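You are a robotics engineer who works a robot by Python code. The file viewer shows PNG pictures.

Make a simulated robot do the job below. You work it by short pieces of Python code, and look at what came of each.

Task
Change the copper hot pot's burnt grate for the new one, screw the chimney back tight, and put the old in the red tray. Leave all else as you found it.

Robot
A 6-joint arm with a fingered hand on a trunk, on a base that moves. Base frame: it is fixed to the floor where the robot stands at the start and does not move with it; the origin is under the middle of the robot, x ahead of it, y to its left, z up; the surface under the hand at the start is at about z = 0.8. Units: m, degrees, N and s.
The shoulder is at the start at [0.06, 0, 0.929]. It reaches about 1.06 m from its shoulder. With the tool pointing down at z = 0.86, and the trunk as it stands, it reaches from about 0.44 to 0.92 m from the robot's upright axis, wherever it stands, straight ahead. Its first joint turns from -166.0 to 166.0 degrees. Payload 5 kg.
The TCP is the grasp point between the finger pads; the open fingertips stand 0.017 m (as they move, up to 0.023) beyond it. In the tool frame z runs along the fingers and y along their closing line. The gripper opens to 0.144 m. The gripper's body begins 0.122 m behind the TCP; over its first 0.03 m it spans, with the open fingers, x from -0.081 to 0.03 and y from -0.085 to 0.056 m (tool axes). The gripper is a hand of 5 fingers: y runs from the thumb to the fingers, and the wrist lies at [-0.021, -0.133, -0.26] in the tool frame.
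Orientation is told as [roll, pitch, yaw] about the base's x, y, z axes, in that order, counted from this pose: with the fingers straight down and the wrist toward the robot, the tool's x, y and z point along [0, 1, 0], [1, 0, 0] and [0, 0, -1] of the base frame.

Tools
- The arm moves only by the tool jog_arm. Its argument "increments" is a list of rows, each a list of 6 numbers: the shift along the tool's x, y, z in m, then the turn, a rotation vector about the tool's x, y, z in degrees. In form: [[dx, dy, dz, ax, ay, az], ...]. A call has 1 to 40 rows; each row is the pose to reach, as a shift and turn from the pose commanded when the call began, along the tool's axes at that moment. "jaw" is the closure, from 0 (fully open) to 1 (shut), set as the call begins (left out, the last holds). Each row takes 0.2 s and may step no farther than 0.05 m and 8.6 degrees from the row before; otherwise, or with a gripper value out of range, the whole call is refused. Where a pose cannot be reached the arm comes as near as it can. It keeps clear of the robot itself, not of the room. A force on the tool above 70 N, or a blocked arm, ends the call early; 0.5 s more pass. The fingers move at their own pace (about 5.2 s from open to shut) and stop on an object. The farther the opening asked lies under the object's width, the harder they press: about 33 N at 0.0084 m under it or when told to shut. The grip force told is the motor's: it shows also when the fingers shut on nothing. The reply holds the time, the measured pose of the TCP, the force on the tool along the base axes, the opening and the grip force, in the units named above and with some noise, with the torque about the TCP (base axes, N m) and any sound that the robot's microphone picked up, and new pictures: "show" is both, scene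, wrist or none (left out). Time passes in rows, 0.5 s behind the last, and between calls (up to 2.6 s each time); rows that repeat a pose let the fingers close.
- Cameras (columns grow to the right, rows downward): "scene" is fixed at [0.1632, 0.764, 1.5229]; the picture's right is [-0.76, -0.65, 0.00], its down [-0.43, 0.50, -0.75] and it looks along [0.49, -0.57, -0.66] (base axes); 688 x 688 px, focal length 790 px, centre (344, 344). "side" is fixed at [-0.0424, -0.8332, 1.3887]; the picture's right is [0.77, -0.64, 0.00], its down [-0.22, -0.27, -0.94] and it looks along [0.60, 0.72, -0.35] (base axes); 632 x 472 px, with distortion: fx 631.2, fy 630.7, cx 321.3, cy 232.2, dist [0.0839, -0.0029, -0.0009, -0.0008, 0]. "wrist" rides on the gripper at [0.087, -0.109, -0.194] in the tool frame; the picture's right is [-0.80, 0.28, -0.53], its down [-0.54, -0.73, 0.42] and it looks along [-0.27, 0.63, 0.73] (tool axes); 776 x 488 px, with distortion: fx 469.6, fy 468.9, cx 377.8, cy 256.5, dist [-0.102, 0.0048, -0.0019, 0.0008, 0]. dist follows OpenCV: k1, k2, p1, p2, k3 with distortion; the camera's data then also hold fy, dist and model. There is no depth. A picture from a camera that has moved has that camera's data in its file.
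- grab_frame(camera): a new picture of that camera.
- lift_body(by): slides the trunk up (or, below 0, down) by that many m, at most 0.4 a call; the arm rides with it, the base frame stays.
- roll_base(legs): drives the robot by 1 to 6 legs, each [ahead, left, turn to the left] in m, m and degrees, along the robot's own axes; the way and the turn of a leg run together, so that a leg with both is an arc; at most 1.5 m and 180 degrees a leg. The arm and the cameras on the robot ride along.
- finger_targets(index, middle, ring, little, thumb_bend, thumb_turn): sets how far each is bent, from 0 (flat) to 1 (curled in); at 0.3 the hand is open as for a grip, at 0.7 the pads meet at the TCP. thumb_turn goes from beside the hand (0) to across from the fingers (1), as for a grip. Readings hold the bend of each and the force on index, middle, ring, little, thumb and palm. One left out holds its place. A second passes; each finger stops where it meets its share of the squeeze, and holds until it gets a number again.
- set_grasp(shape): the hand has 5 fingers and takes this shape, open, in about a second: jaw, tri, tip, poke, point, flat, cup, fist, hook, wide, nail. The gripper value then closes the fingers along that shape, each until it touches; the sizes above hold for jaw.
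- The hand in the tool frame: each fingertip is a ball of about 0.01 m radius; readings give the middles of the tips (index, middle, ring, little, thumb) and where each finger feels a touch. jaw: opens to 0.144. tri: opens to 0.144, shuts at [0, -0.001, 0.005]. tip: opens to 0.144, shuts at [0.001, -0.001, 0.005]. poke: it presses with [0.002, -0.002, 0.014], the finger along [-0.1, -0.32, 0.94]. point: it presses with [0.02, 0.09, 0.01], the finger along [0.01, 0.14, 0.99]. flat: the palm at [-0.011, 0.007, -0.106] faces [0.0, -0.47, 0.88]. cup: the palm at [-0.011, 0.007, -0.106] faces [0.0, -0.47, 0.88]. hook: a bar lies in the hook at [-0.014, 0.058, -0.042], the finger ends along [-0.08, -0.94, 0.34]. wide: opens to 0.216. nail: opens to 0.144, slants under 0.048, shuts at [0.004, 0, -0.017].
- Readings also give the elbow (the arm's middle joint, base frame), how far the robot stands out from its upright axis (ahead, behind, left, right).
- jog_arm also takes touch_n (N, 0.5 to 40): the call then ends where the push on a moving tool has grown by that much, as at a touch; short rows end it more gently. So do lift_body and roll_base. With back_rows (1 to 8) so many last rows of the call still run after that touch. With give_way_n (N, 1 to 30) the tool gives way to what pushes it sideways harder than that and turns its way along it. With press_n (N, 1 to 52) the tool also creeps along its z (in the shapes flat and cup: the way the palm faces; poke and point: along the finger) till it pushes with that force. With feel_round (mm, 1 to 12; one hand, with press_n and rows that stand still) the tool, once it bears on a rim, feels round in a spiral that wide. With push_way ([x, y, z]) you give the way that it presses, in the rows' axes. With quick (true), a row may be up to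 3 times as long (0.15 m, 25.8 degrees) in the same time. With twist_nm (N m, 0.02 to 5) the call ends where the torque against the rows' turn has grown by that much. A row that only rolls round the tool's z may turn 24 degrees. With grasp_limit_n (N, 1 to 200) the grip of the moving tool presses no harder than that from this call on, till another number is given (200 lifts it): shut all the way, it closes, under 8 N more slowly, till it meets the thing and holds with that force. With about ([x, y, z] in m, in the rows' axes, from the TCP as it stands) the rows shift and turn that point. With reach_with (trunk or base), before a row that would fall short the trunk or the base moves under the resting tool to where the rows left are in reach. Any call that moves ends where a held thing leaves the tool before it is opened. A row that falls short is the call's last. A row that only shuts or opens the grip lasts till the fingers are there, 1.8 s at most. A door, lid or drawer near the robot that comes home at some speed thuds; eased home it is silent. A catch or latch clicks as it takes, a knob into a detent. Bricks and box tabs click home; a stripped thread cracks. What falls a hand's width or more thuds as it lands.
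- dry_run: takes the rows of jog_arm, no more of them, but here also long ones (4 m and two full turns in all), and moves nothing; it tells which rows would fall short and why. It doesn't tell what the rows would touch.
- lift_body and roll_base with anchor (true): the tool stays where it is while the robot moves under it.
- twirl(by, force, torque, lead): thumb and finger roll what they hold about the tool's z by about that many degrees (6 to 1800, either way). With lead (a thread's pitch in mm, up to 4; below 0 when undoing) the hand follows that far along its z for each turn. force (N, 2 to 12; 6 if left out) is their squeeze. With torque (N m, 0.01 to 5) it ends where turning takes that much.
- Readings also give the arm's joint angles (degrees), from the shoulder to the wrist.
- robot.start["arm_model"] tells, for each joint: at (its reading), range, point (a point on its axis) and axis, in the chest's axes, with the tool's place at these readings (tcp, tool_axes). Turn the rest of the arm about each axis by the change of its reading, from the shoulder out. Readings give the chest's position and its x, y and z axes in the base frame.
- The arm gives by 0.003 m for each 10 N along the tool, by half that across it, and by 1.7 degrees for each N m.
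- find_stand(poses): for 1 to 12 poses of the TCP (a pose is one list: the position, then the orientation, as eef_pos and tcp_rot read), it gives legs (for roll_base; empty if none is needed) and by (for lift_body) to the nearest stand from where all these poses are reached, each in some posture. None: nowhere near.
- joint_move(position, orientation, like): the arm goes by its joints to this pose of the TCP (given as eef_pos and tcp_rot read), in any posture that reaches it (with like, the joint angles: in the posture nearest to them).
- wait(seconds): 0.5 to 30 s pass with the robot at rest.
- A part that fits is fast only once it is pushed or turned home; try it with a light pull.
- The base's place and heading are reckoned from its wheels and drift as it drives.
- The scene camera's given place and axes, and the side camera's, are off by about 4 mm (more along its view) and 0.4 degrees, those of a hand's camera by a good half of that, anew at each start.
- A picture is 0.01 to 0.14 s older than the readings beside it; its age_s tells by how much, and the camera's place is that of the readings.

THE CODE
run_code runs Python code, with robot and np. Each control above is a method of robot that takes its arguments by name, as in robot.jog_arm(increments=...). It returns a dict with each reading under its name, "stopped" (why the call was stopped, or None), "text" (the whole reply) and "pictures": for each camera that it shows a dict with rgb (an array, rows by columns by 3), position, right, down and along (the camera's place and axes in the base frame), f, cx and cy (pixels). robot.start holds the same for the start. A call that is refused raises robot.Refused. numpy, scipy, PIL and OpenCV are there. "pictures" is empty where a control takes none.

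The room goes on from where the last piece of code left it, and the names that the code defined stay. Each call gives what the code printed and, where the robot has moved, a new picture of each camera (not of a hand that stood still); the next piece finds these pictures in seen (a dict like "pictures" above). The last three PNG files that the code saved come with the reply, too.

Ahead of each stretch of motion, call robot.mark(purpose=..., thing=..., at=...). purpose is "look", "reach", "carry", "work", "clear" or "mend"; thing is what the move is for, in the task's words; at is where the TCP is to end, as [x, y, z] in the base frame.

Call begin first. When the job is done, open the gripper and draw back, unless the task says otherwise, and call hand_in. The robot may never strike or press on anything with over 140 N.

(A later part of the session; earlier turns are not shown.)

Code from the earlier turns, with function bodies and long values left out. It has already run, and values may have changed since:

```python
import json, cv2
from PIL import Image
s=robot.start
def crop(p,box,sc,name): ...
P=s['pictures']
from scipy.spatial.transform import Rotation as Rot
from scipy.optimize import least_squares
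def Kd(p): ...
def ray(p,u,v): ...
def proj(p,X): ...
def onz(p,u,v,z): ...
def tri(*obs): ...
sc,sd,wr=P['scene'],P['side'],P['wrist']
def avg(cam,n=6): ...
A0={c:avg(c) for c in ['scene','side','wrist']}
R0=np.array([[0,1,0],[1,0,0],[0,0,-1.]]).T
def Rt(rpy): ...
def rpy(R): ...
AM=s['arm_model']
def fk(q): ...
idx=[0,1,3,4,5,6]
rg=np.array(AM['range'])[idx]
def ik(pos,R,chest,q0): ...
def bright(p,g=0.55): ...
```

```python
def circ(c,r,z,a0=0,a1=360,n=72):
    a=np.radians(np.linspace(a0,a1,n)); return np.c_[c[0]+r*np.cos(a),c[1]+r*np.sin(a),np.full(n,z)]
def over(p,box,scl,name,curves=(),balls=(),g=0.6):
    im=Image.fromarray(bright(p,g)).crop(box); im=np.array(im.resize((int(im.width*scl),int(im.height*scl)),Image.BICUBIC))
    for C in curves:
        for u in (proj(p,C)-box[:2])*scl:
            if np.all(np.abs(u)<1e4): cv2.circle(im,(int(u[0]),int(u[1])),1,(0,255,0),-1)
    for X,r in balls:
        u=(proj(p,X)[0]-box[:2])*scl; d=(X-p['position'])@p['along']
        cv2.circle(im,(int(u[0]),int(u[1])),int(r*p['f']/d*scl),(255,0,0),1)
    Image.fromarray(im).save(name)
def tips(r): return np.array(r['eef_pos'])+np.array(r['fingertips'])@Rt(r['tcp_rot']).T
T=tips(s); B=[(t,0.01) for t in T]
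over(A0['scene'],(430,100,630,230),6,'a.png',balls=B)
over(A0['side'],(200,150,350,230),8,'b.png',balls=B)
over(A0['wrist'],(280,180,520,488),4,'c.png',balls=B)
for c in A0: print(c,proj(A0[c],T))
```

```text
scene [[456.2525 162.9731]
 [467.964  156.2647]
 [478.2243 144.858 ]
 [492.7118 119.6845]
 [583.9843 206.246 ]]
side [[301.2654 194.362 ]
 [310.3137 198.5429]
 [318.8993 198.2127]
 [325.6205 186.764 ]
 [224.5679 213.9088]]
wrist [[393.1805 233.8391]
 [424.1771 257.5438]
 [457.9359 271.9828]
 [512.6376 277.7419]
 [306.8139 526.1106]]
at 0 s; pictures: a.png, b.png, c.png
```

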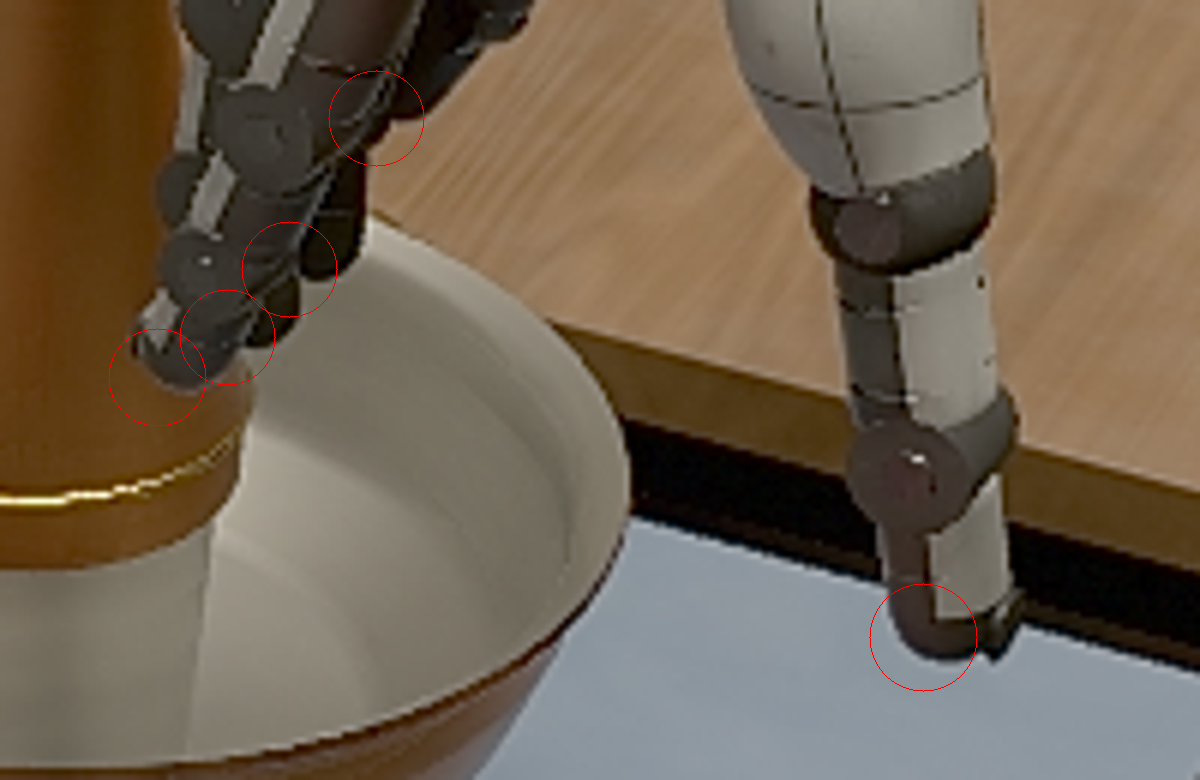

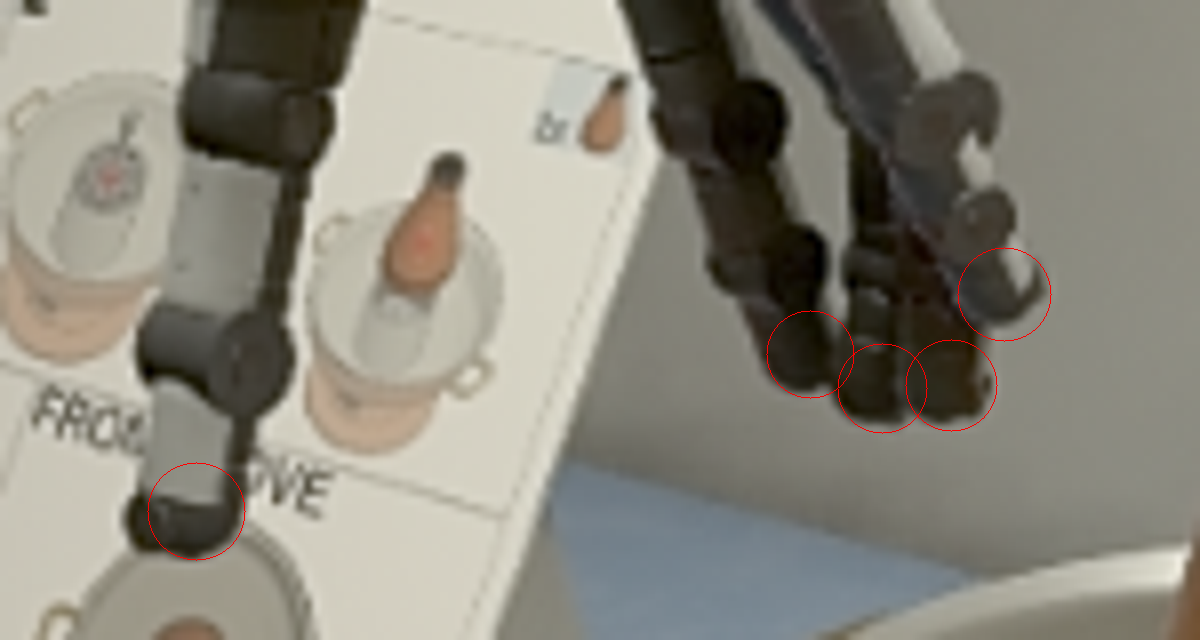

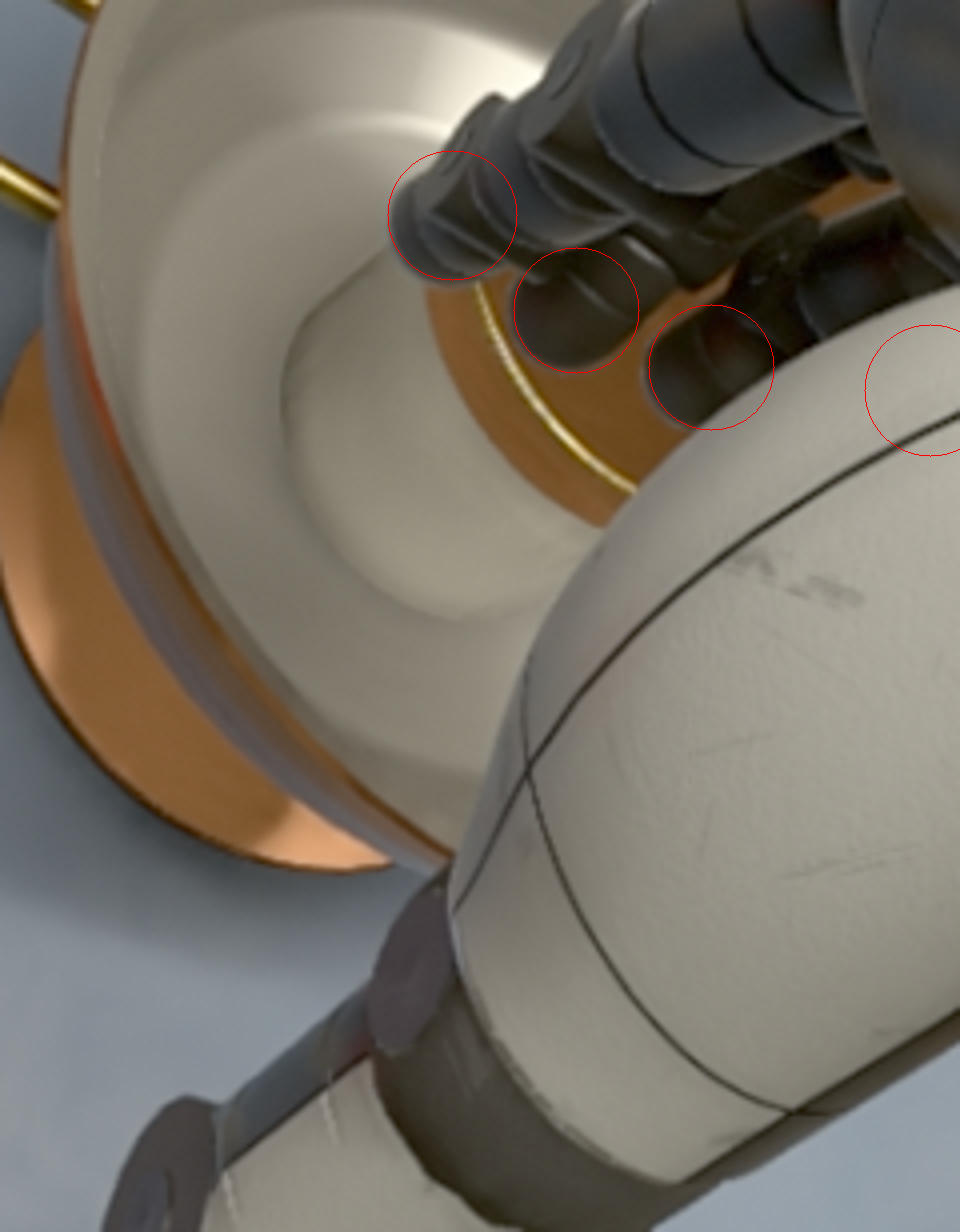

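```python
def corr(p,d):
    q=dict(p);K,_,R=Kd(p)
    U,_,Vt=np.linalg.svd(R);R=U@Vt
    q['position']=np.array(p['position'])+R.T@d[:3]
    R2=Rot.from_rotvec(d[3:]).as_matrix()@R
    q['right'],q['down'],q['along']=R2; return q
def cv(o,k,L): return np.array(L,float)/k+np.array(o)
views={'sc0':('scene',A0['scene']),'sd0':('side',A0['side']),'wr0':('wrist',A0['wrist'])}
known=[]
for i in (0,4):
    known.append(('sc0',T[i],proj(A0['scene'],T[i])[0]+[4.7,-5.6],0.8))
for i in range(5): known.append(('sd0',T[i],proj(A0['side'],T[i])[0]+[-0.7,-0.9],1.0))
for i in range(3): known.append(('wr0',T[i],proj(A0['wrist'],T[i])[0]+[0,0.3],1.5))
pts={'card':[('sc0',(319,396.7)),('sd0',(246.2,274.7)),('wr0',(59.4,200))],
     't1':[('sc0',(323,127.7)),('sd0',(600,299))],'t2':[('sc0',(637.7,214.8)),('sd0',(449,461))],
     'knob':[('sc0',(219,202.3)),('wr0',(240+570/6,40+155/6))]}
cobs={'rim':[('sc0',cv((310,40),4,[(79,535),(900,565),(560,758),(300,347),(800,432),(150,412)])),('sd0',cv((270,140),5,[(123,535),(915,560),(530,685),(350,394),(700,402)])),('wr0',cv((0,0),1.6,[(600,216),(520,247),(471,380),(700,240)]))],
 'base':[('sc0',cv((310,40),4,[(198,885),(717,905),(470,1042)])),('sd0',cv((270,140),5,[(245,885),(768,910),(510,1022)])),('wr0',cv((0,0),1.6,[(443,490),(580,636),(490,593)]))],
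 'top':[('sc0',cv((310,40),4,[(435,130),(607,132),(521,95),(521,170)])),('sd0',cv((270,140),5,[(445,140),(606,142),(525,116),(525,165)]))],
 'ring':[('sc0',cv((310,40),4,[(331,495),(650,505),(495,574)])),('sd0',cv((270,140),5,[(364,495),(667,500),(515,542)])),('wr0',cv((280,180),4,[(483,300),(540,412),(630,488)]))],
 'skirt':[('sc0',cv((310,40),4,[(490,620),(400,604),(580,607)])),('sd0',cv((270,140),5,[(515,590),(420,577),(620,573)])),('wr0',cv((280,180),4,[(428,310),(490,440),(600,525)]))]}
c0={'rim':(0.14,0.95),'base':(0.095,0.805),'top':(0.027,1.107),'ring':(0.053,0.97),'skirt':(0.052,0.955)}
def cdist(p,C,uv):
    Q=proj(p,C);out=[]
    for u in uv:
        i=np.argmin(((Q[:-1]+Q[1:])/2-u)**2@np.ones(2));t=Q[i+1]-Q[i];t/=np.linalg.norm(t)
        out.append(t[0]*(u-Q[i])[1]-t[1]*(u-Q[i])[0])
    return np.array(out)
def BA():
    cams=['scene','side','wrist'];pn=list(pts);cn=list(cobs)
    x0=np.r_[np.zeros(18),0.714,-0.067,np.ravel([c0[k] for k in cn]),np.ravel([tri(*[(views[v][1],*uv) for v,uv in pts[k]])[0] for k in pn])]
    def un(x):
        D={c:x[6*i:6*i+6] for i,c in enumerate(cams)}
        Cc={k:x[20+2*i:22+2*i] for i,k in enumerate(cn)};o=20+2*len(cn)
        return D,x[18:20],Cc,{k:x[o+3*i:o+3+3*i] for i,k in enumerate(pn)}
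    def f(x):
        D,c,Cc,X=un(x);V={k:corr(p,D[n]) for k,(n,p) in views.items()};r=[]
        for n in cams:
            w=0.6 if n=='wrist' else 1
            r+=list(D[n]/(w*np.array([.003,.003,.005,.005,.005,.005])))
        for v,Xk,uv,sg in known: r+=list((proj(V[v],Xk)[0]-uv)/sg)
        for k in pn:
            for v,uv in pts[k]: r+=list((proj(V[v],X[k])[0]-uv)/0.8)
        for k in cn:
            C=circ(c,*Cc[k],n=181)
            for v,uv in cobs[k]: r+=list(cdist(V[v],C,uv)/0.7)
        r+=[(X['t1'][2]-X['t2'][2])/.001,(X['card'][2]-X['t2'][2]-.001)/.002]
        return np.array(r)
    R=least_squares(f,x0,x_scale=0.005,loss='soft_l1');print('rms',np.sqrt(np.mean(R.fun**2)),np.abs(R.fun).max())
    print('sd',np.sqrt(np.diag(np.linalg.inv(R.jac.T@R.jac)))[18:26])
    return un(R.x)
D,cpot,Cc,X=BA();print(D,cpot,Cc,X,sep='\n')
V={c:corr(A0[c],D[c]) for c in A0}
cur=[circ(cpot,*v) for v in Cc.values()]
over(V['scene'],(310,40,560,320),4,'a.png',cur);over(V['side'],(270,140,480,360),5,'b.png',cur);over(V['wrist'],(240,120,500,420),4,'c.png',cur)
```

```text
rms 0.7148018269850999 2.4475395041815626
sd [0.0009 0.0008 0.0007 0.0011 0.0006 0.0016 0.0005 0.001 ]
{'scene': array([-0.0034,  0.0009, -0.0006,  0.0078,  0.0007,  0.0059]), 'side': array([ 0.0009, -0.0015,  0.004 ,  0.0027, -0.    , -0.0033]), 'wrist': array([-0.0001, -0.0001, -0.0031, -0.0001, -0.0002,  0.0003])}
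[ 0.7185 -0.0626]
{'rim': array([0.1439, 0.9572]), 'base': array([0.0993, 0.8053]), 'top': array([0.028 , 1.1004]), 'ring': array([0.0556, 0.9713]), 'skirt': array([0.0542, 0.9523])}
{'card': array([0.6448, 0.2593, 0.8031]), 't1': array([ 1.1354, -0.2929,  0.7995]), 't2': array([ 0.53  , -0.4078,  0.7997]), 'knob': array([0.9691, 0.1202, 0.8888])}
at 0 s; pictures: a.png, b.png, c.png
```

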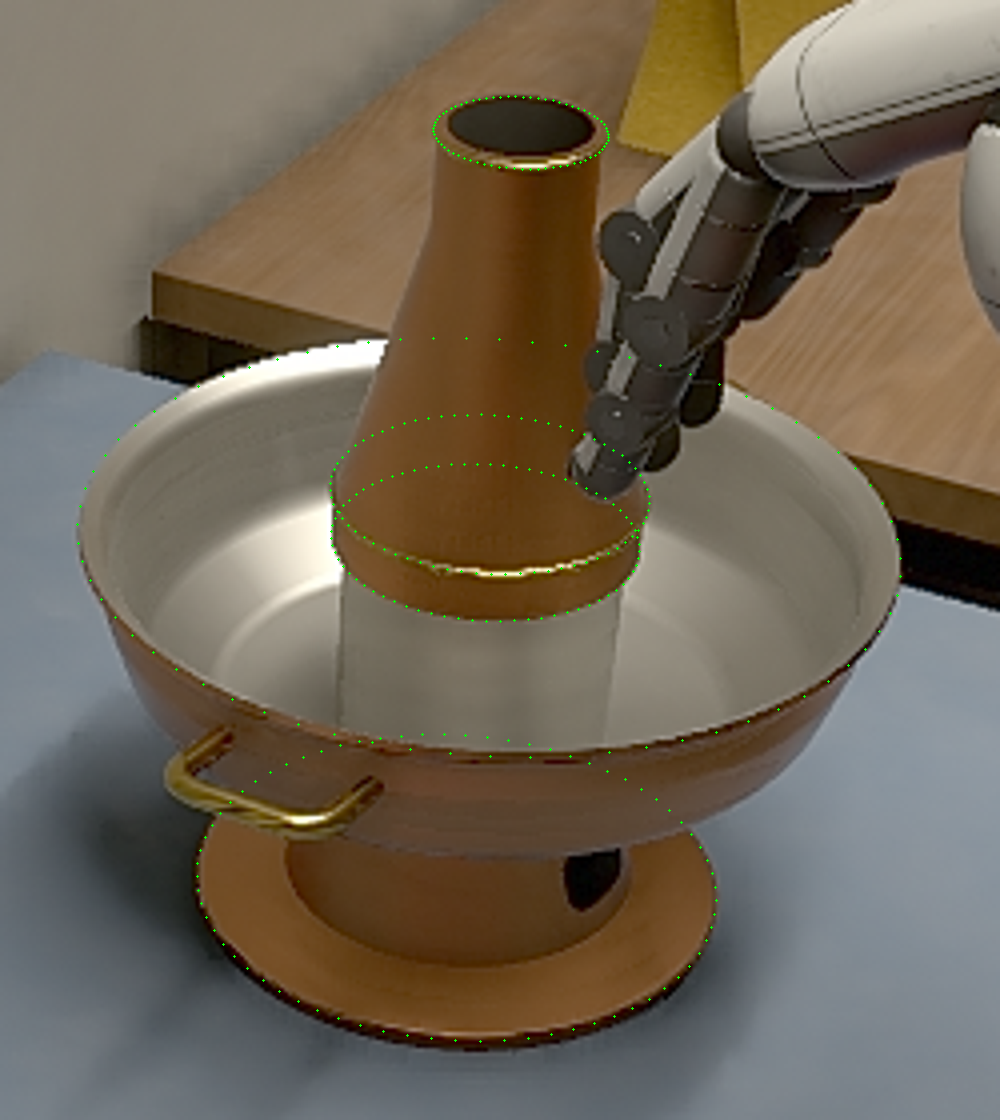

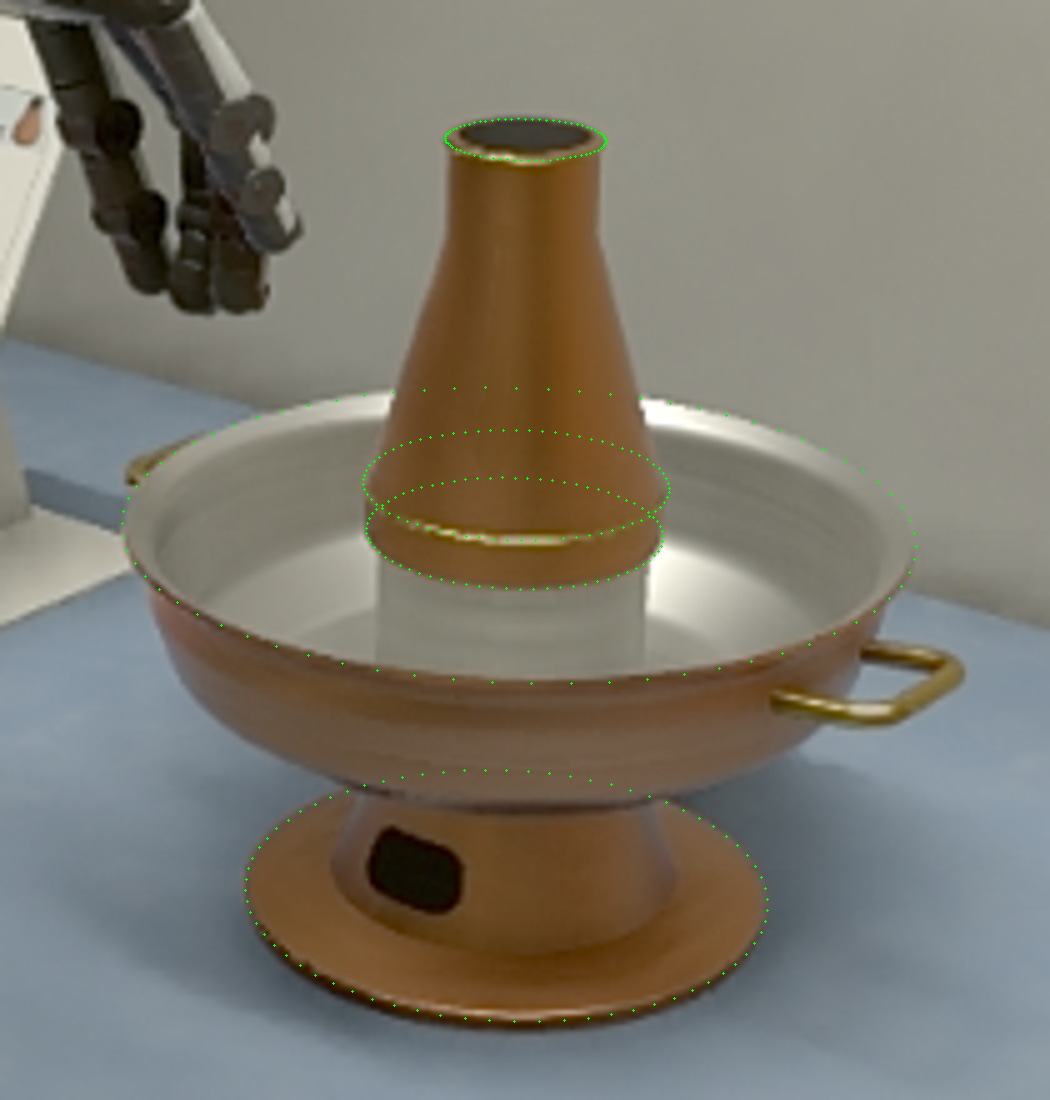

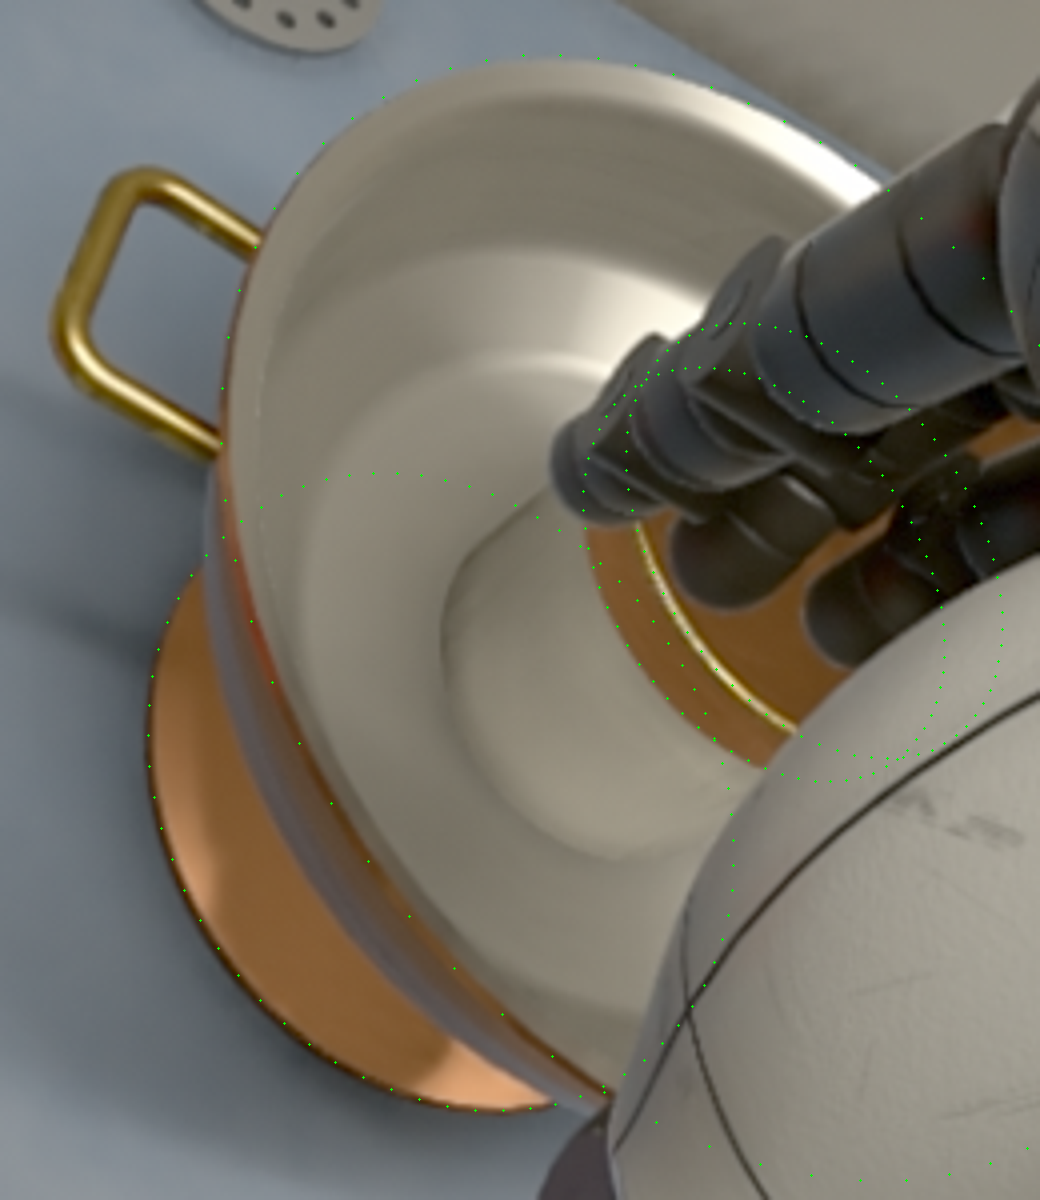

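```python
trayc=np.array([onz(V['scene'],*uv,0.828) for uv in [(342,415),(459,470),(364,609),(238,532)]]);print(trayc,trayc.mean(0))
print([tri((V['scene'],*a),(V['side'],*b)) for a,b in [((342,417),(217,267)),((457,470),(156,292)),((364,607),(106,265))]])
print('grate',onz(V['wrist'],240+408/6,40+405/6,0.804),[onz(V['wrist'],240+u/6,40+v/6,0.804) for u,v in [(250,285),(560,525)]])
print('back edge',onz(V['wrist'],195,0,0.8),onz(V['wrist'],390,120,0.8))
for chest in [(0.12,0,1.05),(0.12,0,1.08),(0.14,0,1.08),(0.12,0,1.12)]:
    print('chest',chest);ch=np.array(chest)
    for sg in (1,-1):
        q=np.array(AM['at'])
        for y in range(0,200,10):
            q2,e=ik(np.r_[cpot,1.09],Rt([0,0,sg*y]),ch,q)
            if e>0.02:break
            q=q2
        print(' limit',sg*(y-10),q.round(0))
    for nm,p,y in [('new',(0.969,0.12,0.88),0),('new',(0.969,0.12,0.88),30),('new',(0.969,0.12,0.88),-30),('newup',(0.969,0.12,1.08),0),('tray',(0.5,0.37,0.885),30),('park',(0.6,-0.29,0.93),-20),('parkL',(0.54,0.15,0.93),60),('lift',(*cpot,1.21),0),('lift',(*cpot,1.21),90),('lift',(*cpot,1.21),70)]:
        q,e=ik(np.array(p),Rt([0,0,y]),ch,AM['at']);print('  ',nm,y,q.round(0),round(e,3))
```

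```text
[[0.5865 0.2807 0.828 ]
 [0.4335 0.2576 0.828 ]
 [0.4052 0.4568 0.828 ]
 [0.5596 0.476  0.828 ]] [0.4962 0.3678 0.828 ]
[(array([0.5857, 0.2831, 0.8295]), [0.002, 0.002]), (array([0.4346, 0.2595, 0.8283]), [0.0005, 0.0005]), (array([0.4096, 0.4539, 0.827 ]), [0.0026, 0.0026])]
grate [0.9698 0.1196 0.804 ] [array([0.971 , 0.1653, 0.804 ]), array([0.9673, 0.0742, 0.804 ])]
back edge [1.0206 0.3387 0.8   ] [1.0734 0.0032 0.8   ]
chest (0.12, 0, 1.05)
 limit 100 [  18.   28.    0.   66.  -13.  129. -162.]
 limit -140 [ -4.  31.   0.  62. -92. 157.  70.]
   new 0 [ -9.  44.   0.  71. -19.  34.   8.] 0.0
   new 30 [ -3.  48.   0.  64.  15.  43. -55.] 0.0
   new -30 [-14.  48.   0.  64. -50.  53.  51.] 0.0
   newup 0 [ -9.  39.   0.  51. -23.  63.  -6.] 0.0
   tray 30 [-53.  -0.   0. 135. -57.  20.  64.] 0.0
   park -20 [ 43.  -0.   0. 127.  30.  26. -60.] 0.0
   parkL 60 [  -4.  -13.    0.  139.   36.   48. -102.] 0.0
   lift 0 [ 12.  -5.   0.  92. -10.  67. -32.] 0.0
   lift 90 [  19.   28.    0.   49.  -20.  145. -156.] 0.0
   lift 70 [  21.   18.    0.   64.   -3.  120. -126.] 0.0
chest (0.12, 0, 1.08)
 limit 100 [  18.   28.    0.   70.  -10.  123. -161.]
 limit -150 [ -2.  34.   0.  61. -89. 160.  78.]
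   new 0 [ -9.  46.   0.  72. -20.  30.  10.] 0.0
   new 30 [ -3.  50.   0.  65.  18.  40. -57.] 0.0
   new -30 [-14.  50.   0.  65. -51.  50.  54.] 0.0
   newup 0 [ -9.  39.   0.  56. -22.  57.  -4.] 0.0
   tray 30 [-53.   4.   0. 136. -71.  17.  81.] 0.0
   park -20 [ 43.   3.   0. 128.  39.  22. -67.] 0.0
   parkL 60 [  -4.   -9.    0.  141.   42.   44. -108.] 0.0
   lift 0 [ 12.  -6.   0.  96.  -8.  62. -31.] 0.0
   lift 90 [  19.   26.    0.   57.  -15.  137. -153.] 0.0
   lift 70 [  21.   17.    0.   69.   -1.  114. -126.] 0.0
chest (0.14, 0, 1.08)
 limit 100 [  19.   25.    0.   76.   -9.  121. -161.]
 limit -150 [ -2.  30.   0.  67. -83. 154.  84.]
   new 0 [ -9.  43.   0.  77. -20.  27.  12.] 0.0
   new 30 [ -3.  47.   0.  71.  21.  38. -58.] 0.0
   new -30 [-15.  46.   0.  71. -52.  48.  58.] 0.0
   newup 0 [ -9.  34.   0.  63. -22.  54.  -2.] 0.0
   tray 30 [-56.   2.   0. 138. -73.  19.  84.] 0.0
   park -20 [ 45.   1.   0. 131.  41.  23. -71.] 0.0
   parkL 60 [  -5.  -13.    0.  144.   42.   44. -107.] 0.0
   lift 0 [ 12.  -9.   0. 100.  -8.  62. -32.] 0.0
   lift 90 [  20.   22.    0.   62.  -14.  135. -153.] 0.0
   lift 70 [  22.   14.    0.   74.   -0.  113. -127.] 0.0
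chest (0.12, 0, 1.12)
 limit 110 [  17.   32.    0.   70.  -15.  125. -171.]
 limit -160 [ -0.  37.   0.  62. -79. 155.  92.]
   new 0 [ -9.  49.   0.  72. -20.  26.  13.] 0.0
   new 30 [ -3.  53.   0.  65.  22.  37. -59.] 0.0
   new -30 [-14.  53.   0.  66. -53.  47.  59.] 0.0
   newup 0 [ -9.  39.   0.  61. -21.  51.  -1.] 0.0
   tray 30 [-53.   9.   0. 137. -97.  16. 108.] 0.0
   park -20 [ 43.   7.   0. 130.  56.  18. -82.] 0.0
   parkL 60 [  -4.   -4.    0.  143.   52.   40. -117.] 0.0
   lift 0 [ 12.  -6.   0. 102.  -5.  56. -30.] 0.0
   lift 90 [  19.   25.    0.   64.  -10.  128. -151.] 0.0
   lift 70 [  21.   16.    0.   76.    3.  107. -126.] 0.0
at 0 s; pictures: none, as the robot has not moved
```

```python
def show(r,keys=('stopped','t','eef_pos','tcp_rot','wrist_force','wrist_torque','width','grip_force','finger forces','joint angles')):
    global last; last=r; print(r['text'])
robot.mark(purpose='reach',thing='chimney',at=[0.7185,-0.0626,1.088])
r=robot.lift_body(by=0.12);print(r['stopped'],r['eef_pos'])
r=robot.roll_base(legs=[[0.11,0,0]]);show(r)
```

```text
None [0.5389, 0.0162, 1.1764]
t: 3.5
eef_pos: [0.6492, 0.0167, 1.177]
tcp_rot: [0.0, 0.1, 0.2]
wrist_force: [-0.4, -0.4, -0.2]
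wrist_torque: [-0.01, 0.05, 0.01]
width: 0.1438
grip_force: 0.0
shape: jaw
bend: [0.3, 0.3, 0.3, 0.3, 0.3, 0.97]
finger forces: [0.0, 0.0, 0.0, 0.0, 0.0, 0.0]
fingertips: [[0.0098, 0.0817, 0.0049], [-0.0159, 0.0819, 0.0065], [-0.0387, 0.0828, 0.0005], [-0.0606, 0.0796, -0.0258], [0.0004, -0.0831, 0.0034]]
joint angles: [1.1, -16.9, 0.0, 106.8, -16.0, 62.3, -18.1]
elbow: [0.1058, 0.0006, 1.401]
trunk travel left (down, up): [-0.458, 0.132]
robot x, y, heading: [0.1105, 0.0021, 0.4]
stands out: [0.646, 0.319, 0.319, 0.319]
chest position: [0.1126, -0.0001, 1.048]
chest axes: [[1.0, 0.0027, -0.0005], [-0.0027, 1.0, -0.0004], [0.0005, 0.0004, 1.0]]
at 4 s; pictures: scene, wrist, side
```

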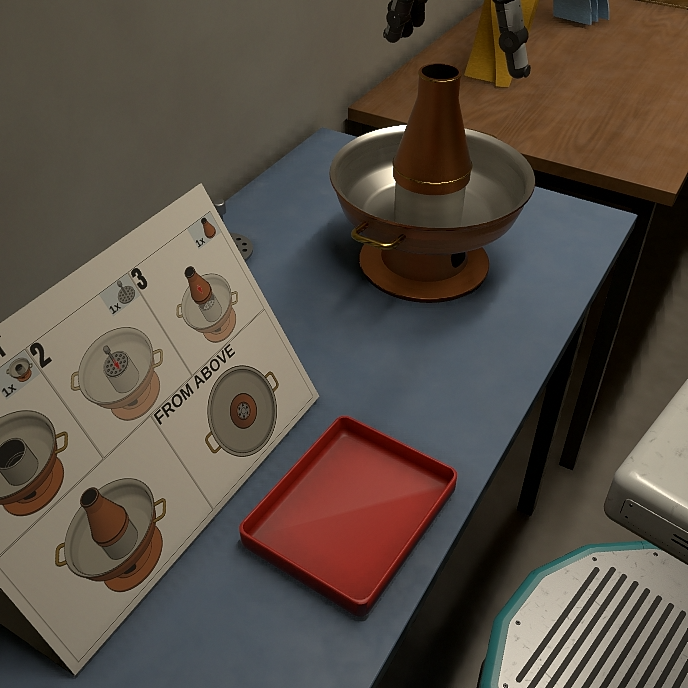

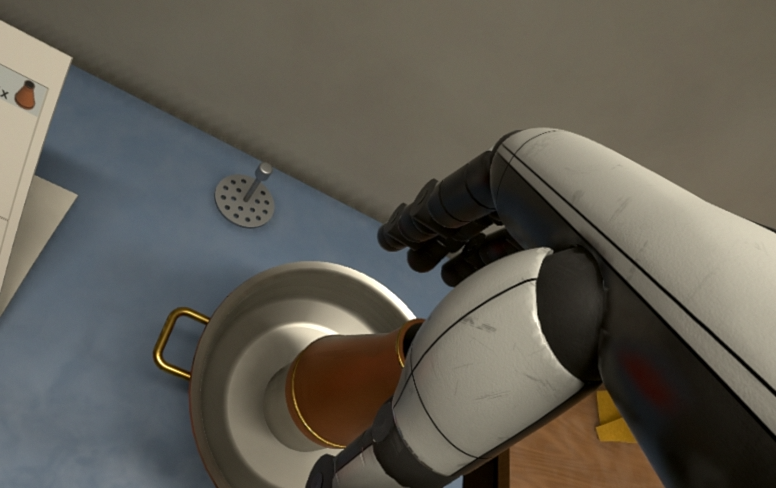

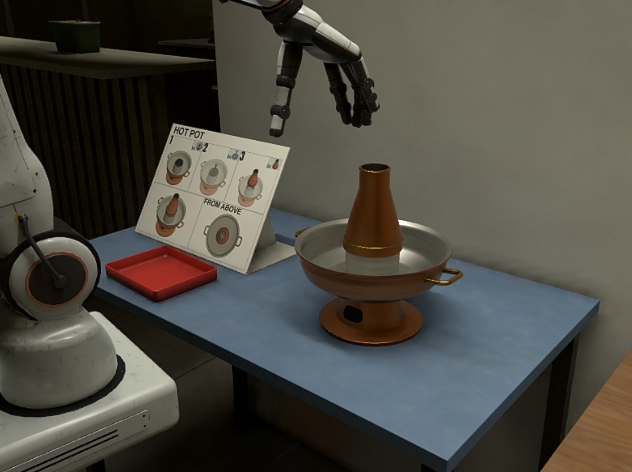

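```python
A1={c:avg(c,4) for c in ['scene','side','wrist']};r1=last
V={c:corr(A1[c],D[c]) for c in A1}
B=[(t,0.01) for t in tips(r1)]
gn=np.array([0.9695,0.1198])
over(V['scene'],(360,0,560,100),6,'a.png',cur,B);over(V['side'],(255,80,405,180),8,'b.png',cur,B);over(V['wrist'],(140,150,440,488),4,'c.png',cur+[circ(gn,0.0455,0.804),circ(gn,0.01,0.889,n=16)])
cmd=[np.array(last['eef_pos']),Rt(last['tcp_rot'])]
def rows_of(poses):
    p0,Ra=cmd
    return [[float(v) for v in np.r_[Ra.T@(np.array(p)-p0),Rot.from_matrix(Ra.T@R).as_rotvec(degrees=True)]] for p,R in poses]
def ease(n,a=0.25):
    t=np.arange(1,n+1)/n;v=1/(1-a)
    return np.where(t<a,v*t*t/(2*a),np.where(t>1-a,1-v*(1-t)**2/(2*a),v*(t-a/2)))
def bez(ctrl,t):
    c=np.array(ctrl,float)
    while len(c)>1:c=c[:-1]*(1-t)+c[1:]*t
    return c[0]
def path(ctrl,o1,step=0.03,ang=8,o0=None,nmin=3):
    ctrl=[cmd[0]]+list(ctrl);ts=np.linspace(0,1,200);Q=np.array([bez(ctrl,t) for t in ts])
    L=np.r_[0,np.cumsum(np.linalg.norm(np.diff(Q,axis=0),axis=1))]
    o0=rpy(cmd[1]) if o0 is None else np.array(o0);o1=np.array(o1,float)
    n=max(nmin,int(np.ceil(max(L[-1]/step,np.linalg.norm(o1-o0)/ang)/0.8)))
    return [(bez(ctrl,np.interp(e*L[-1],L,ts)),Rt(o0+(o1-o0)*e)) for e in ease(n,0.2)]
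def go(poses,**k):
    r=robot.jog_arm(increments=rows_of(poses),**k);show(r)
    if r['stopped'] or 'press_n' in k or 'give_way_n' in k: cmd[:]=[np.array(r['eef_pos']),Rt(r['tcp_rot'])]
    else: cmd[:]=[np.array(poses[-1][0]),poses[-1][1]]
    return r
ps=path([np.r_[cpot,1.177],np.r_[cpot,1.135]],[0,0,-115]);print(len(ps));print(robot.dry_run(increments=rows_of(ps))['text'])
```

```text
19
every row is in reach
fingertips at the last pose, as now bent (base frame): [[0.692, -0.14, 1.131], [0.669, -0.13, 1.13], [0.647, -0.122, 1.136], [0.629, -0.11, 1.162], [0.753, 0.012, 1.133]]
at 4 s; pictures: scene, wrist, side, a.png, b.png, c.png
```

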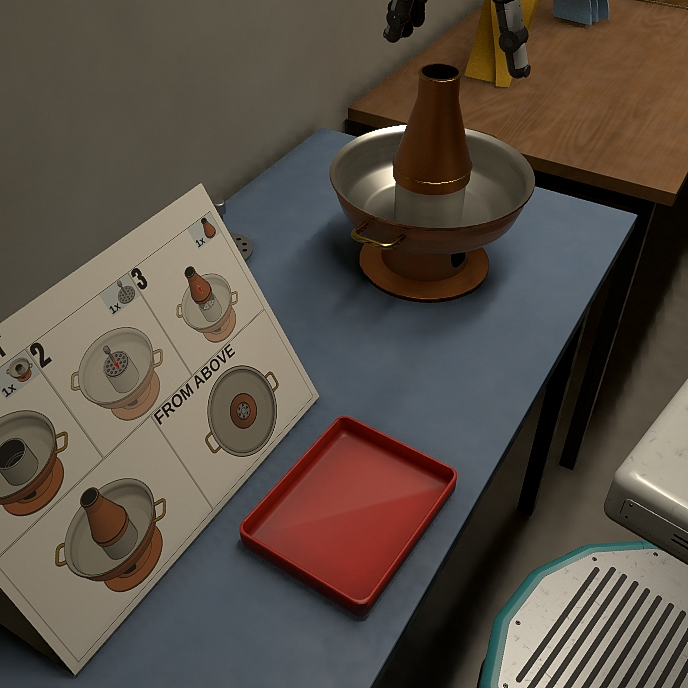

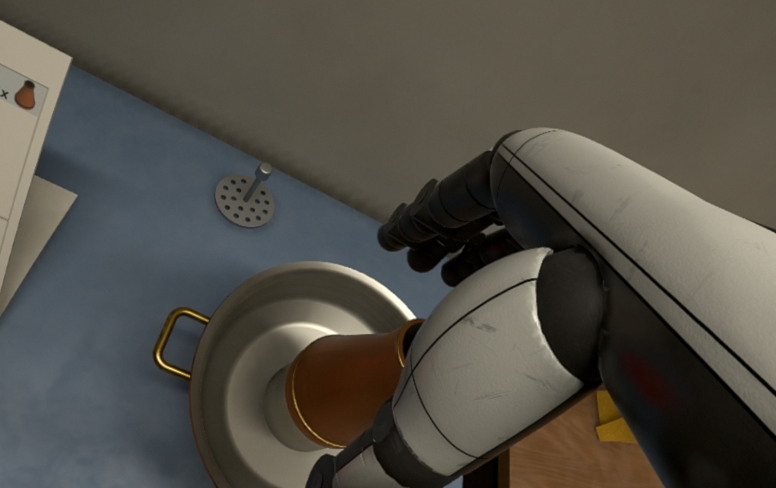

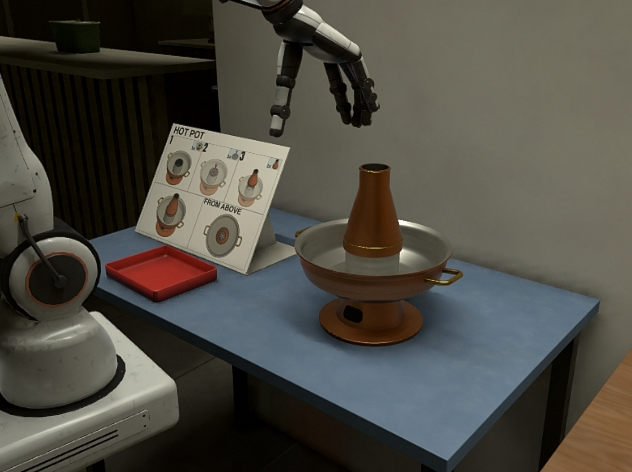

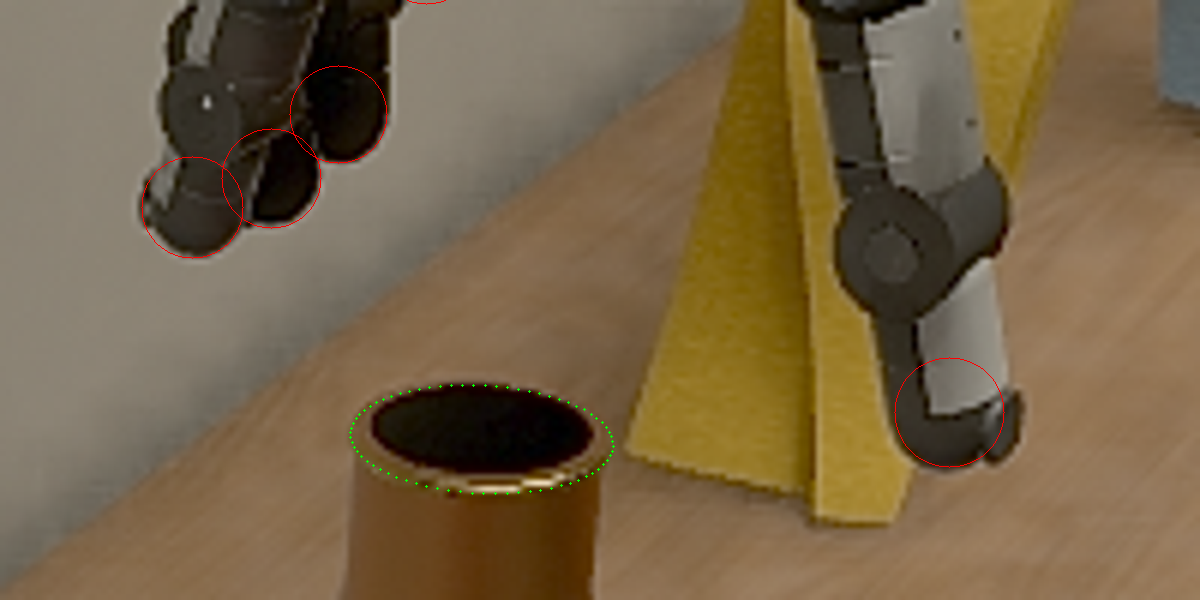

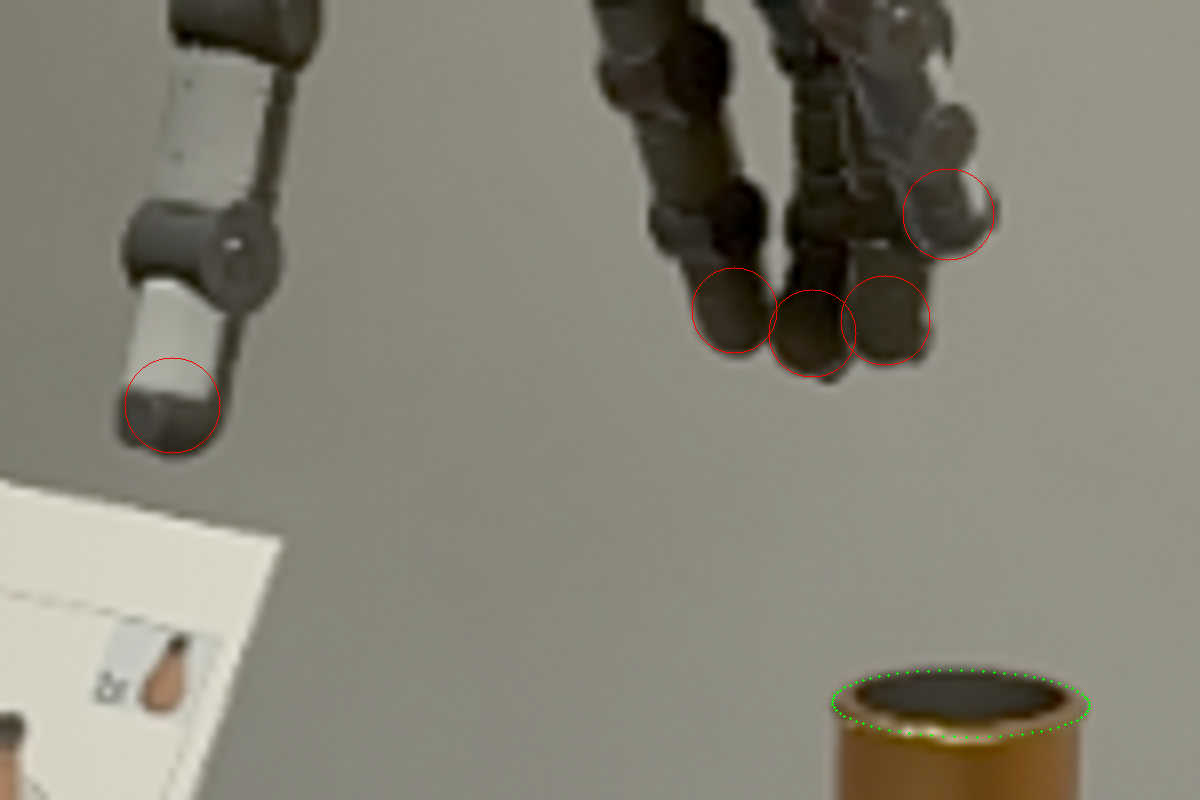

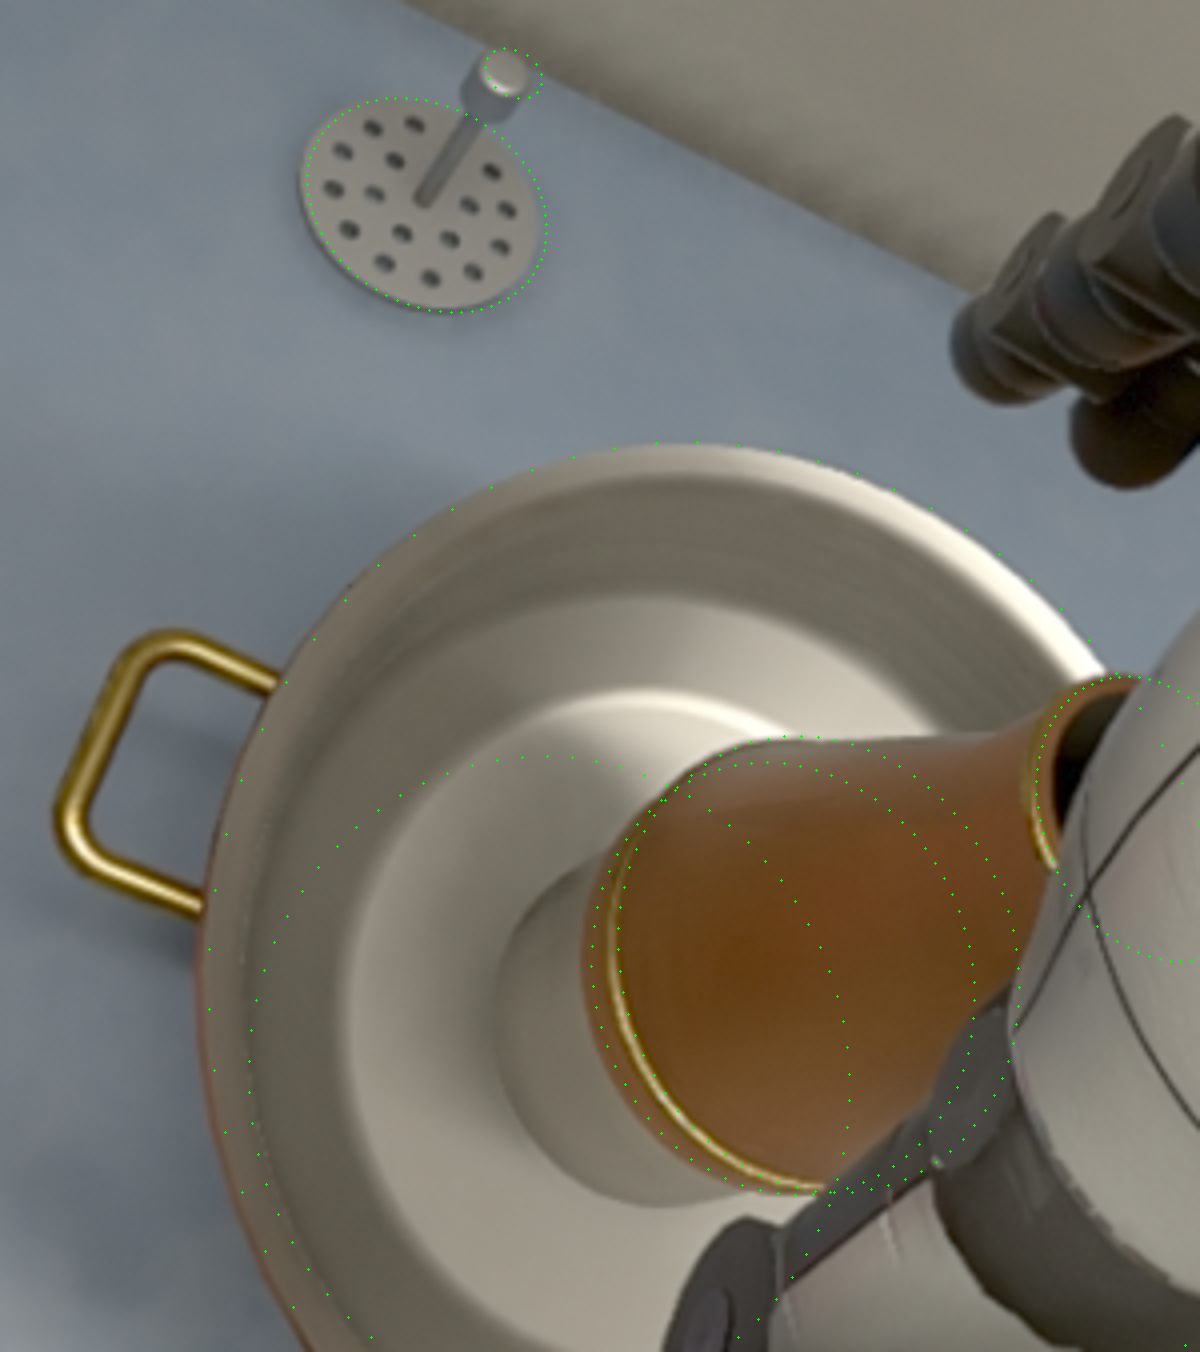

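```python
cax=np.array([0.7183,-0.062]);offt=np.array([-0.002,0,0.])
def onax(yaw,z,c=None):
    R=Rt([0,0,yaw]); return np.r_[cax if c is None else c,z]-R@offt,R
p,_=onax(-115,1.09)
robot.mark(purpose='reach',thing='chimney',at=[float(v) for v in p])
r=robot.set_grasp(shape='tri');print(r['fingertips'])
ps=path([p+[0,0,0.087],p+[0,0,0.08],p+[0,0,0.06],p],[0,0,-115])
print(np.array([a for a,b in ps]))
r=go(ps,jaw=0.4)
```

```text
[[0.0117, 0.0815, 0.004], [-0.0125, 0.0811, 0.0065], [-0.0364, -0.01, -0.0751], [-0.0514, -0.012, -0.0804], [0.0004, -0.0831, 0.0034]]
[[ 0.6502  0.0156  1.177 ]
 [ 0.6533  0.0121  1.177 ]
 [ 0.6584  0.0064  1.177 ]
 [ 0.6654 -0.0015  1.1768]
 [ 0.6732 -0.0102  1.1766]
 [ 0.6809 -0.0188  1.1761]
 [ 0.6886 -0.0275  1.1754]
 [ 0.6963 -0.0361  1.1742]
 [ 0.7039 -0.0446  1.1721]
 [ 0.7111 -0.0527  1.1681]
 [ 0.7166 -0.0589  1.1601]
 [ 0.719  -0.0616  1.1492]
 [ 0.7198 -0.0625  1.1376]
 [ 0.72   -0.0628  1.126 ]
 [ 0.7201 -0.0628  1.1144]
 [ 0.7201 -0.0628  1.1038]
 [ 0.7201 -0.0628  1.0961]
 [ 0.7201 -0.0628  1.0915]
 [ 0.7201 -0.0628  1.09  ]]
t: 9.5
eef_pos: [0.7171, -0.0638, 1.0923]
tcp_rot: [0.2, 0.0, -114.8]
wrist_force: [0.4, 0.4, 0.5]
wrist_torque: [0.01, 0.0, -0.03]
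width: 0.0861
grip_force: 0.0
shape: tri
bend: [0.46, 0.46, 0.95, 0.96, 0.46, 1.0]
finger forces: [0.1, 0.0, 0.1, 0.1, 0.0, 0.0]
fingertips: [[0.0119, 0.0535, 0.0058], [-0.0122, 0.0538, 0.0059], [-0.0348, -0.0103, -0.0777], [-0.0512, -0.0118, -0.0873], [0.0002, -0.0545, 0.0038]]
joint angles: [-6.4, 22.8, 0.0, 73.6, -78.3, 128.9, 73.3]
elbow: [0.3421, 0.0217, 1.3587]
joints allow a turn about the tool's z of: [20.0, -220.0]
trunk travel left (down, up): [-0.458, 0.132]
robot x, y, heading: [0.1106, 0.0021, 0.4]
stands out: [0.757, 0.319, 0.319, 0.319]
chest position: [0.1131, 0.0007, 1.0498]
chest axes: [[1.0, 0.0027, -0.0011], [-0.0027, 1.0, -0.0004], [0.0011, 0.0004, 1.0]]
at 9 s; pictures: scene, wrist, side
```

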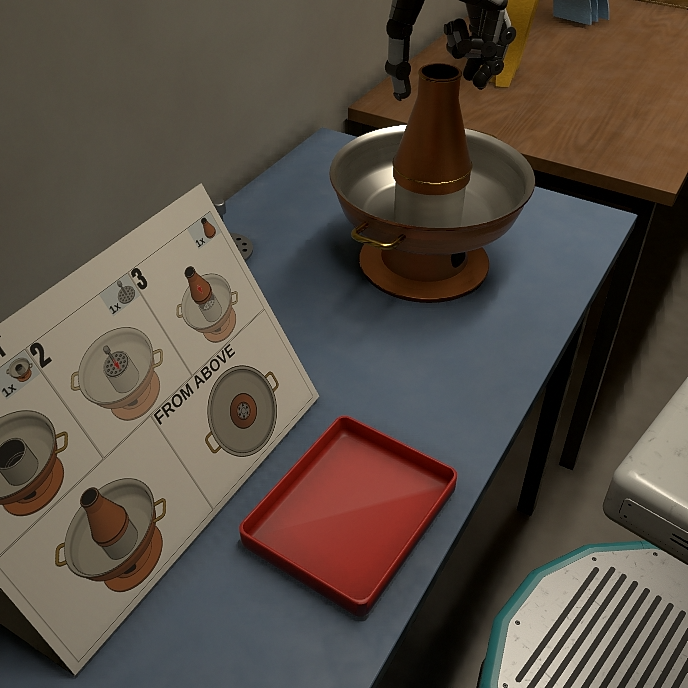

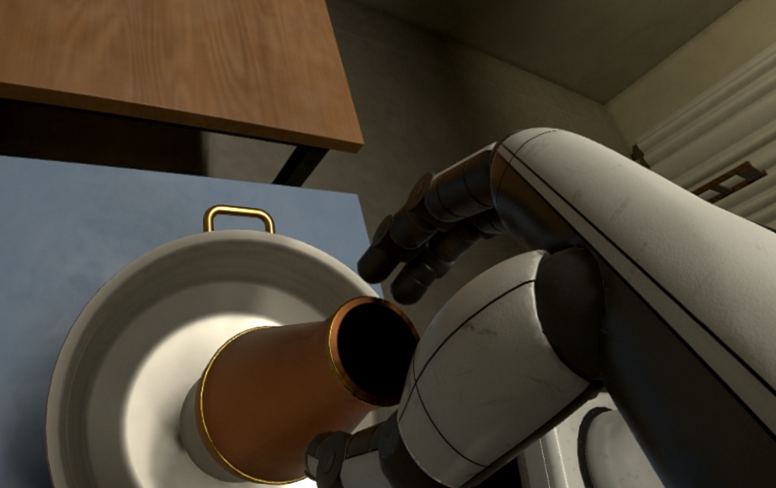

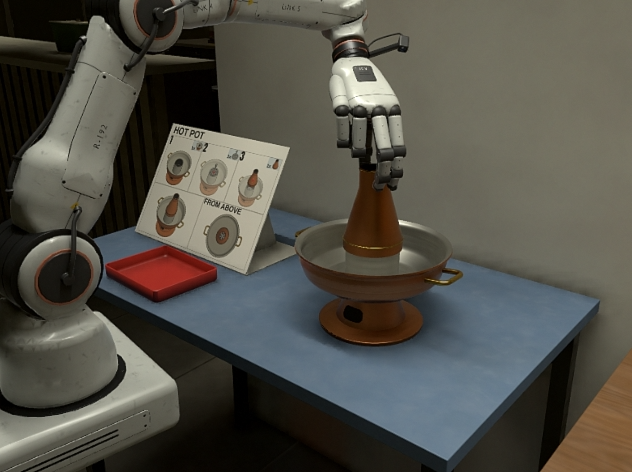

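```python
A2={c:avg(c,4) for c in ['scene','side','wrist']};r2=last
V={c:corr(A2[c],D[c]) for c in A2}
B=[(t,0.01) for t in tips(r2)[[0,1,4]]]
for i in range(4):
    w=robot.grab_frame(camera='wrist')['pictures']['wrist'];print(w['position'],w['along'])
for rr,AA in [(s,A0),(r1,A1),(r2,A2)]:
    Rr=Rt(rr['tcp_rot']);print(Rr.T@(AA['wrist']['position']-rr['eef_pos']),Rr.T@AA['wrist']['along'],Rr.T@AA['wrist']['right'])
over(V['scene'],(360,20,520,120),7,'a.png',cur,B);over(V['side'],(330,130,430,210),10,'b.png',cur,B);over(V['wrist'],(170,220,450,488),4,'c.png',cur,B)
```

```text
[ 0.841  -0.0006  1.2866] [-0.5034 -0.4578 -0.7328]
[ 0.841  -0.0006  1.2866] [-0.5034 -0.4578 -0.7328]
[ 0.841  -0.0006  1.2866] [-0.5034 -0.4578 -0.7328]
[ 0.841  -0.0006  1.2866] [-0.5034 -0.4578 -0.7328]
[ 0.0862 -0.11   -0.1932] [-0.2676  0.6269  0.7316] [-0.7967  0.2831 -0.534 ]
[ 0.0878 -0.11   -0.1941] [-0.2684  0.6256  0.7324] [-0.7958  0.2844 -0.5345]
[ 0.0866 -0.1093 -0.194 ] [-0.2675  0.6267  0.7319] [-0.7965  0.2836 -0.5341]
at 9 s; pictures: a.png, b.png, c.png
```

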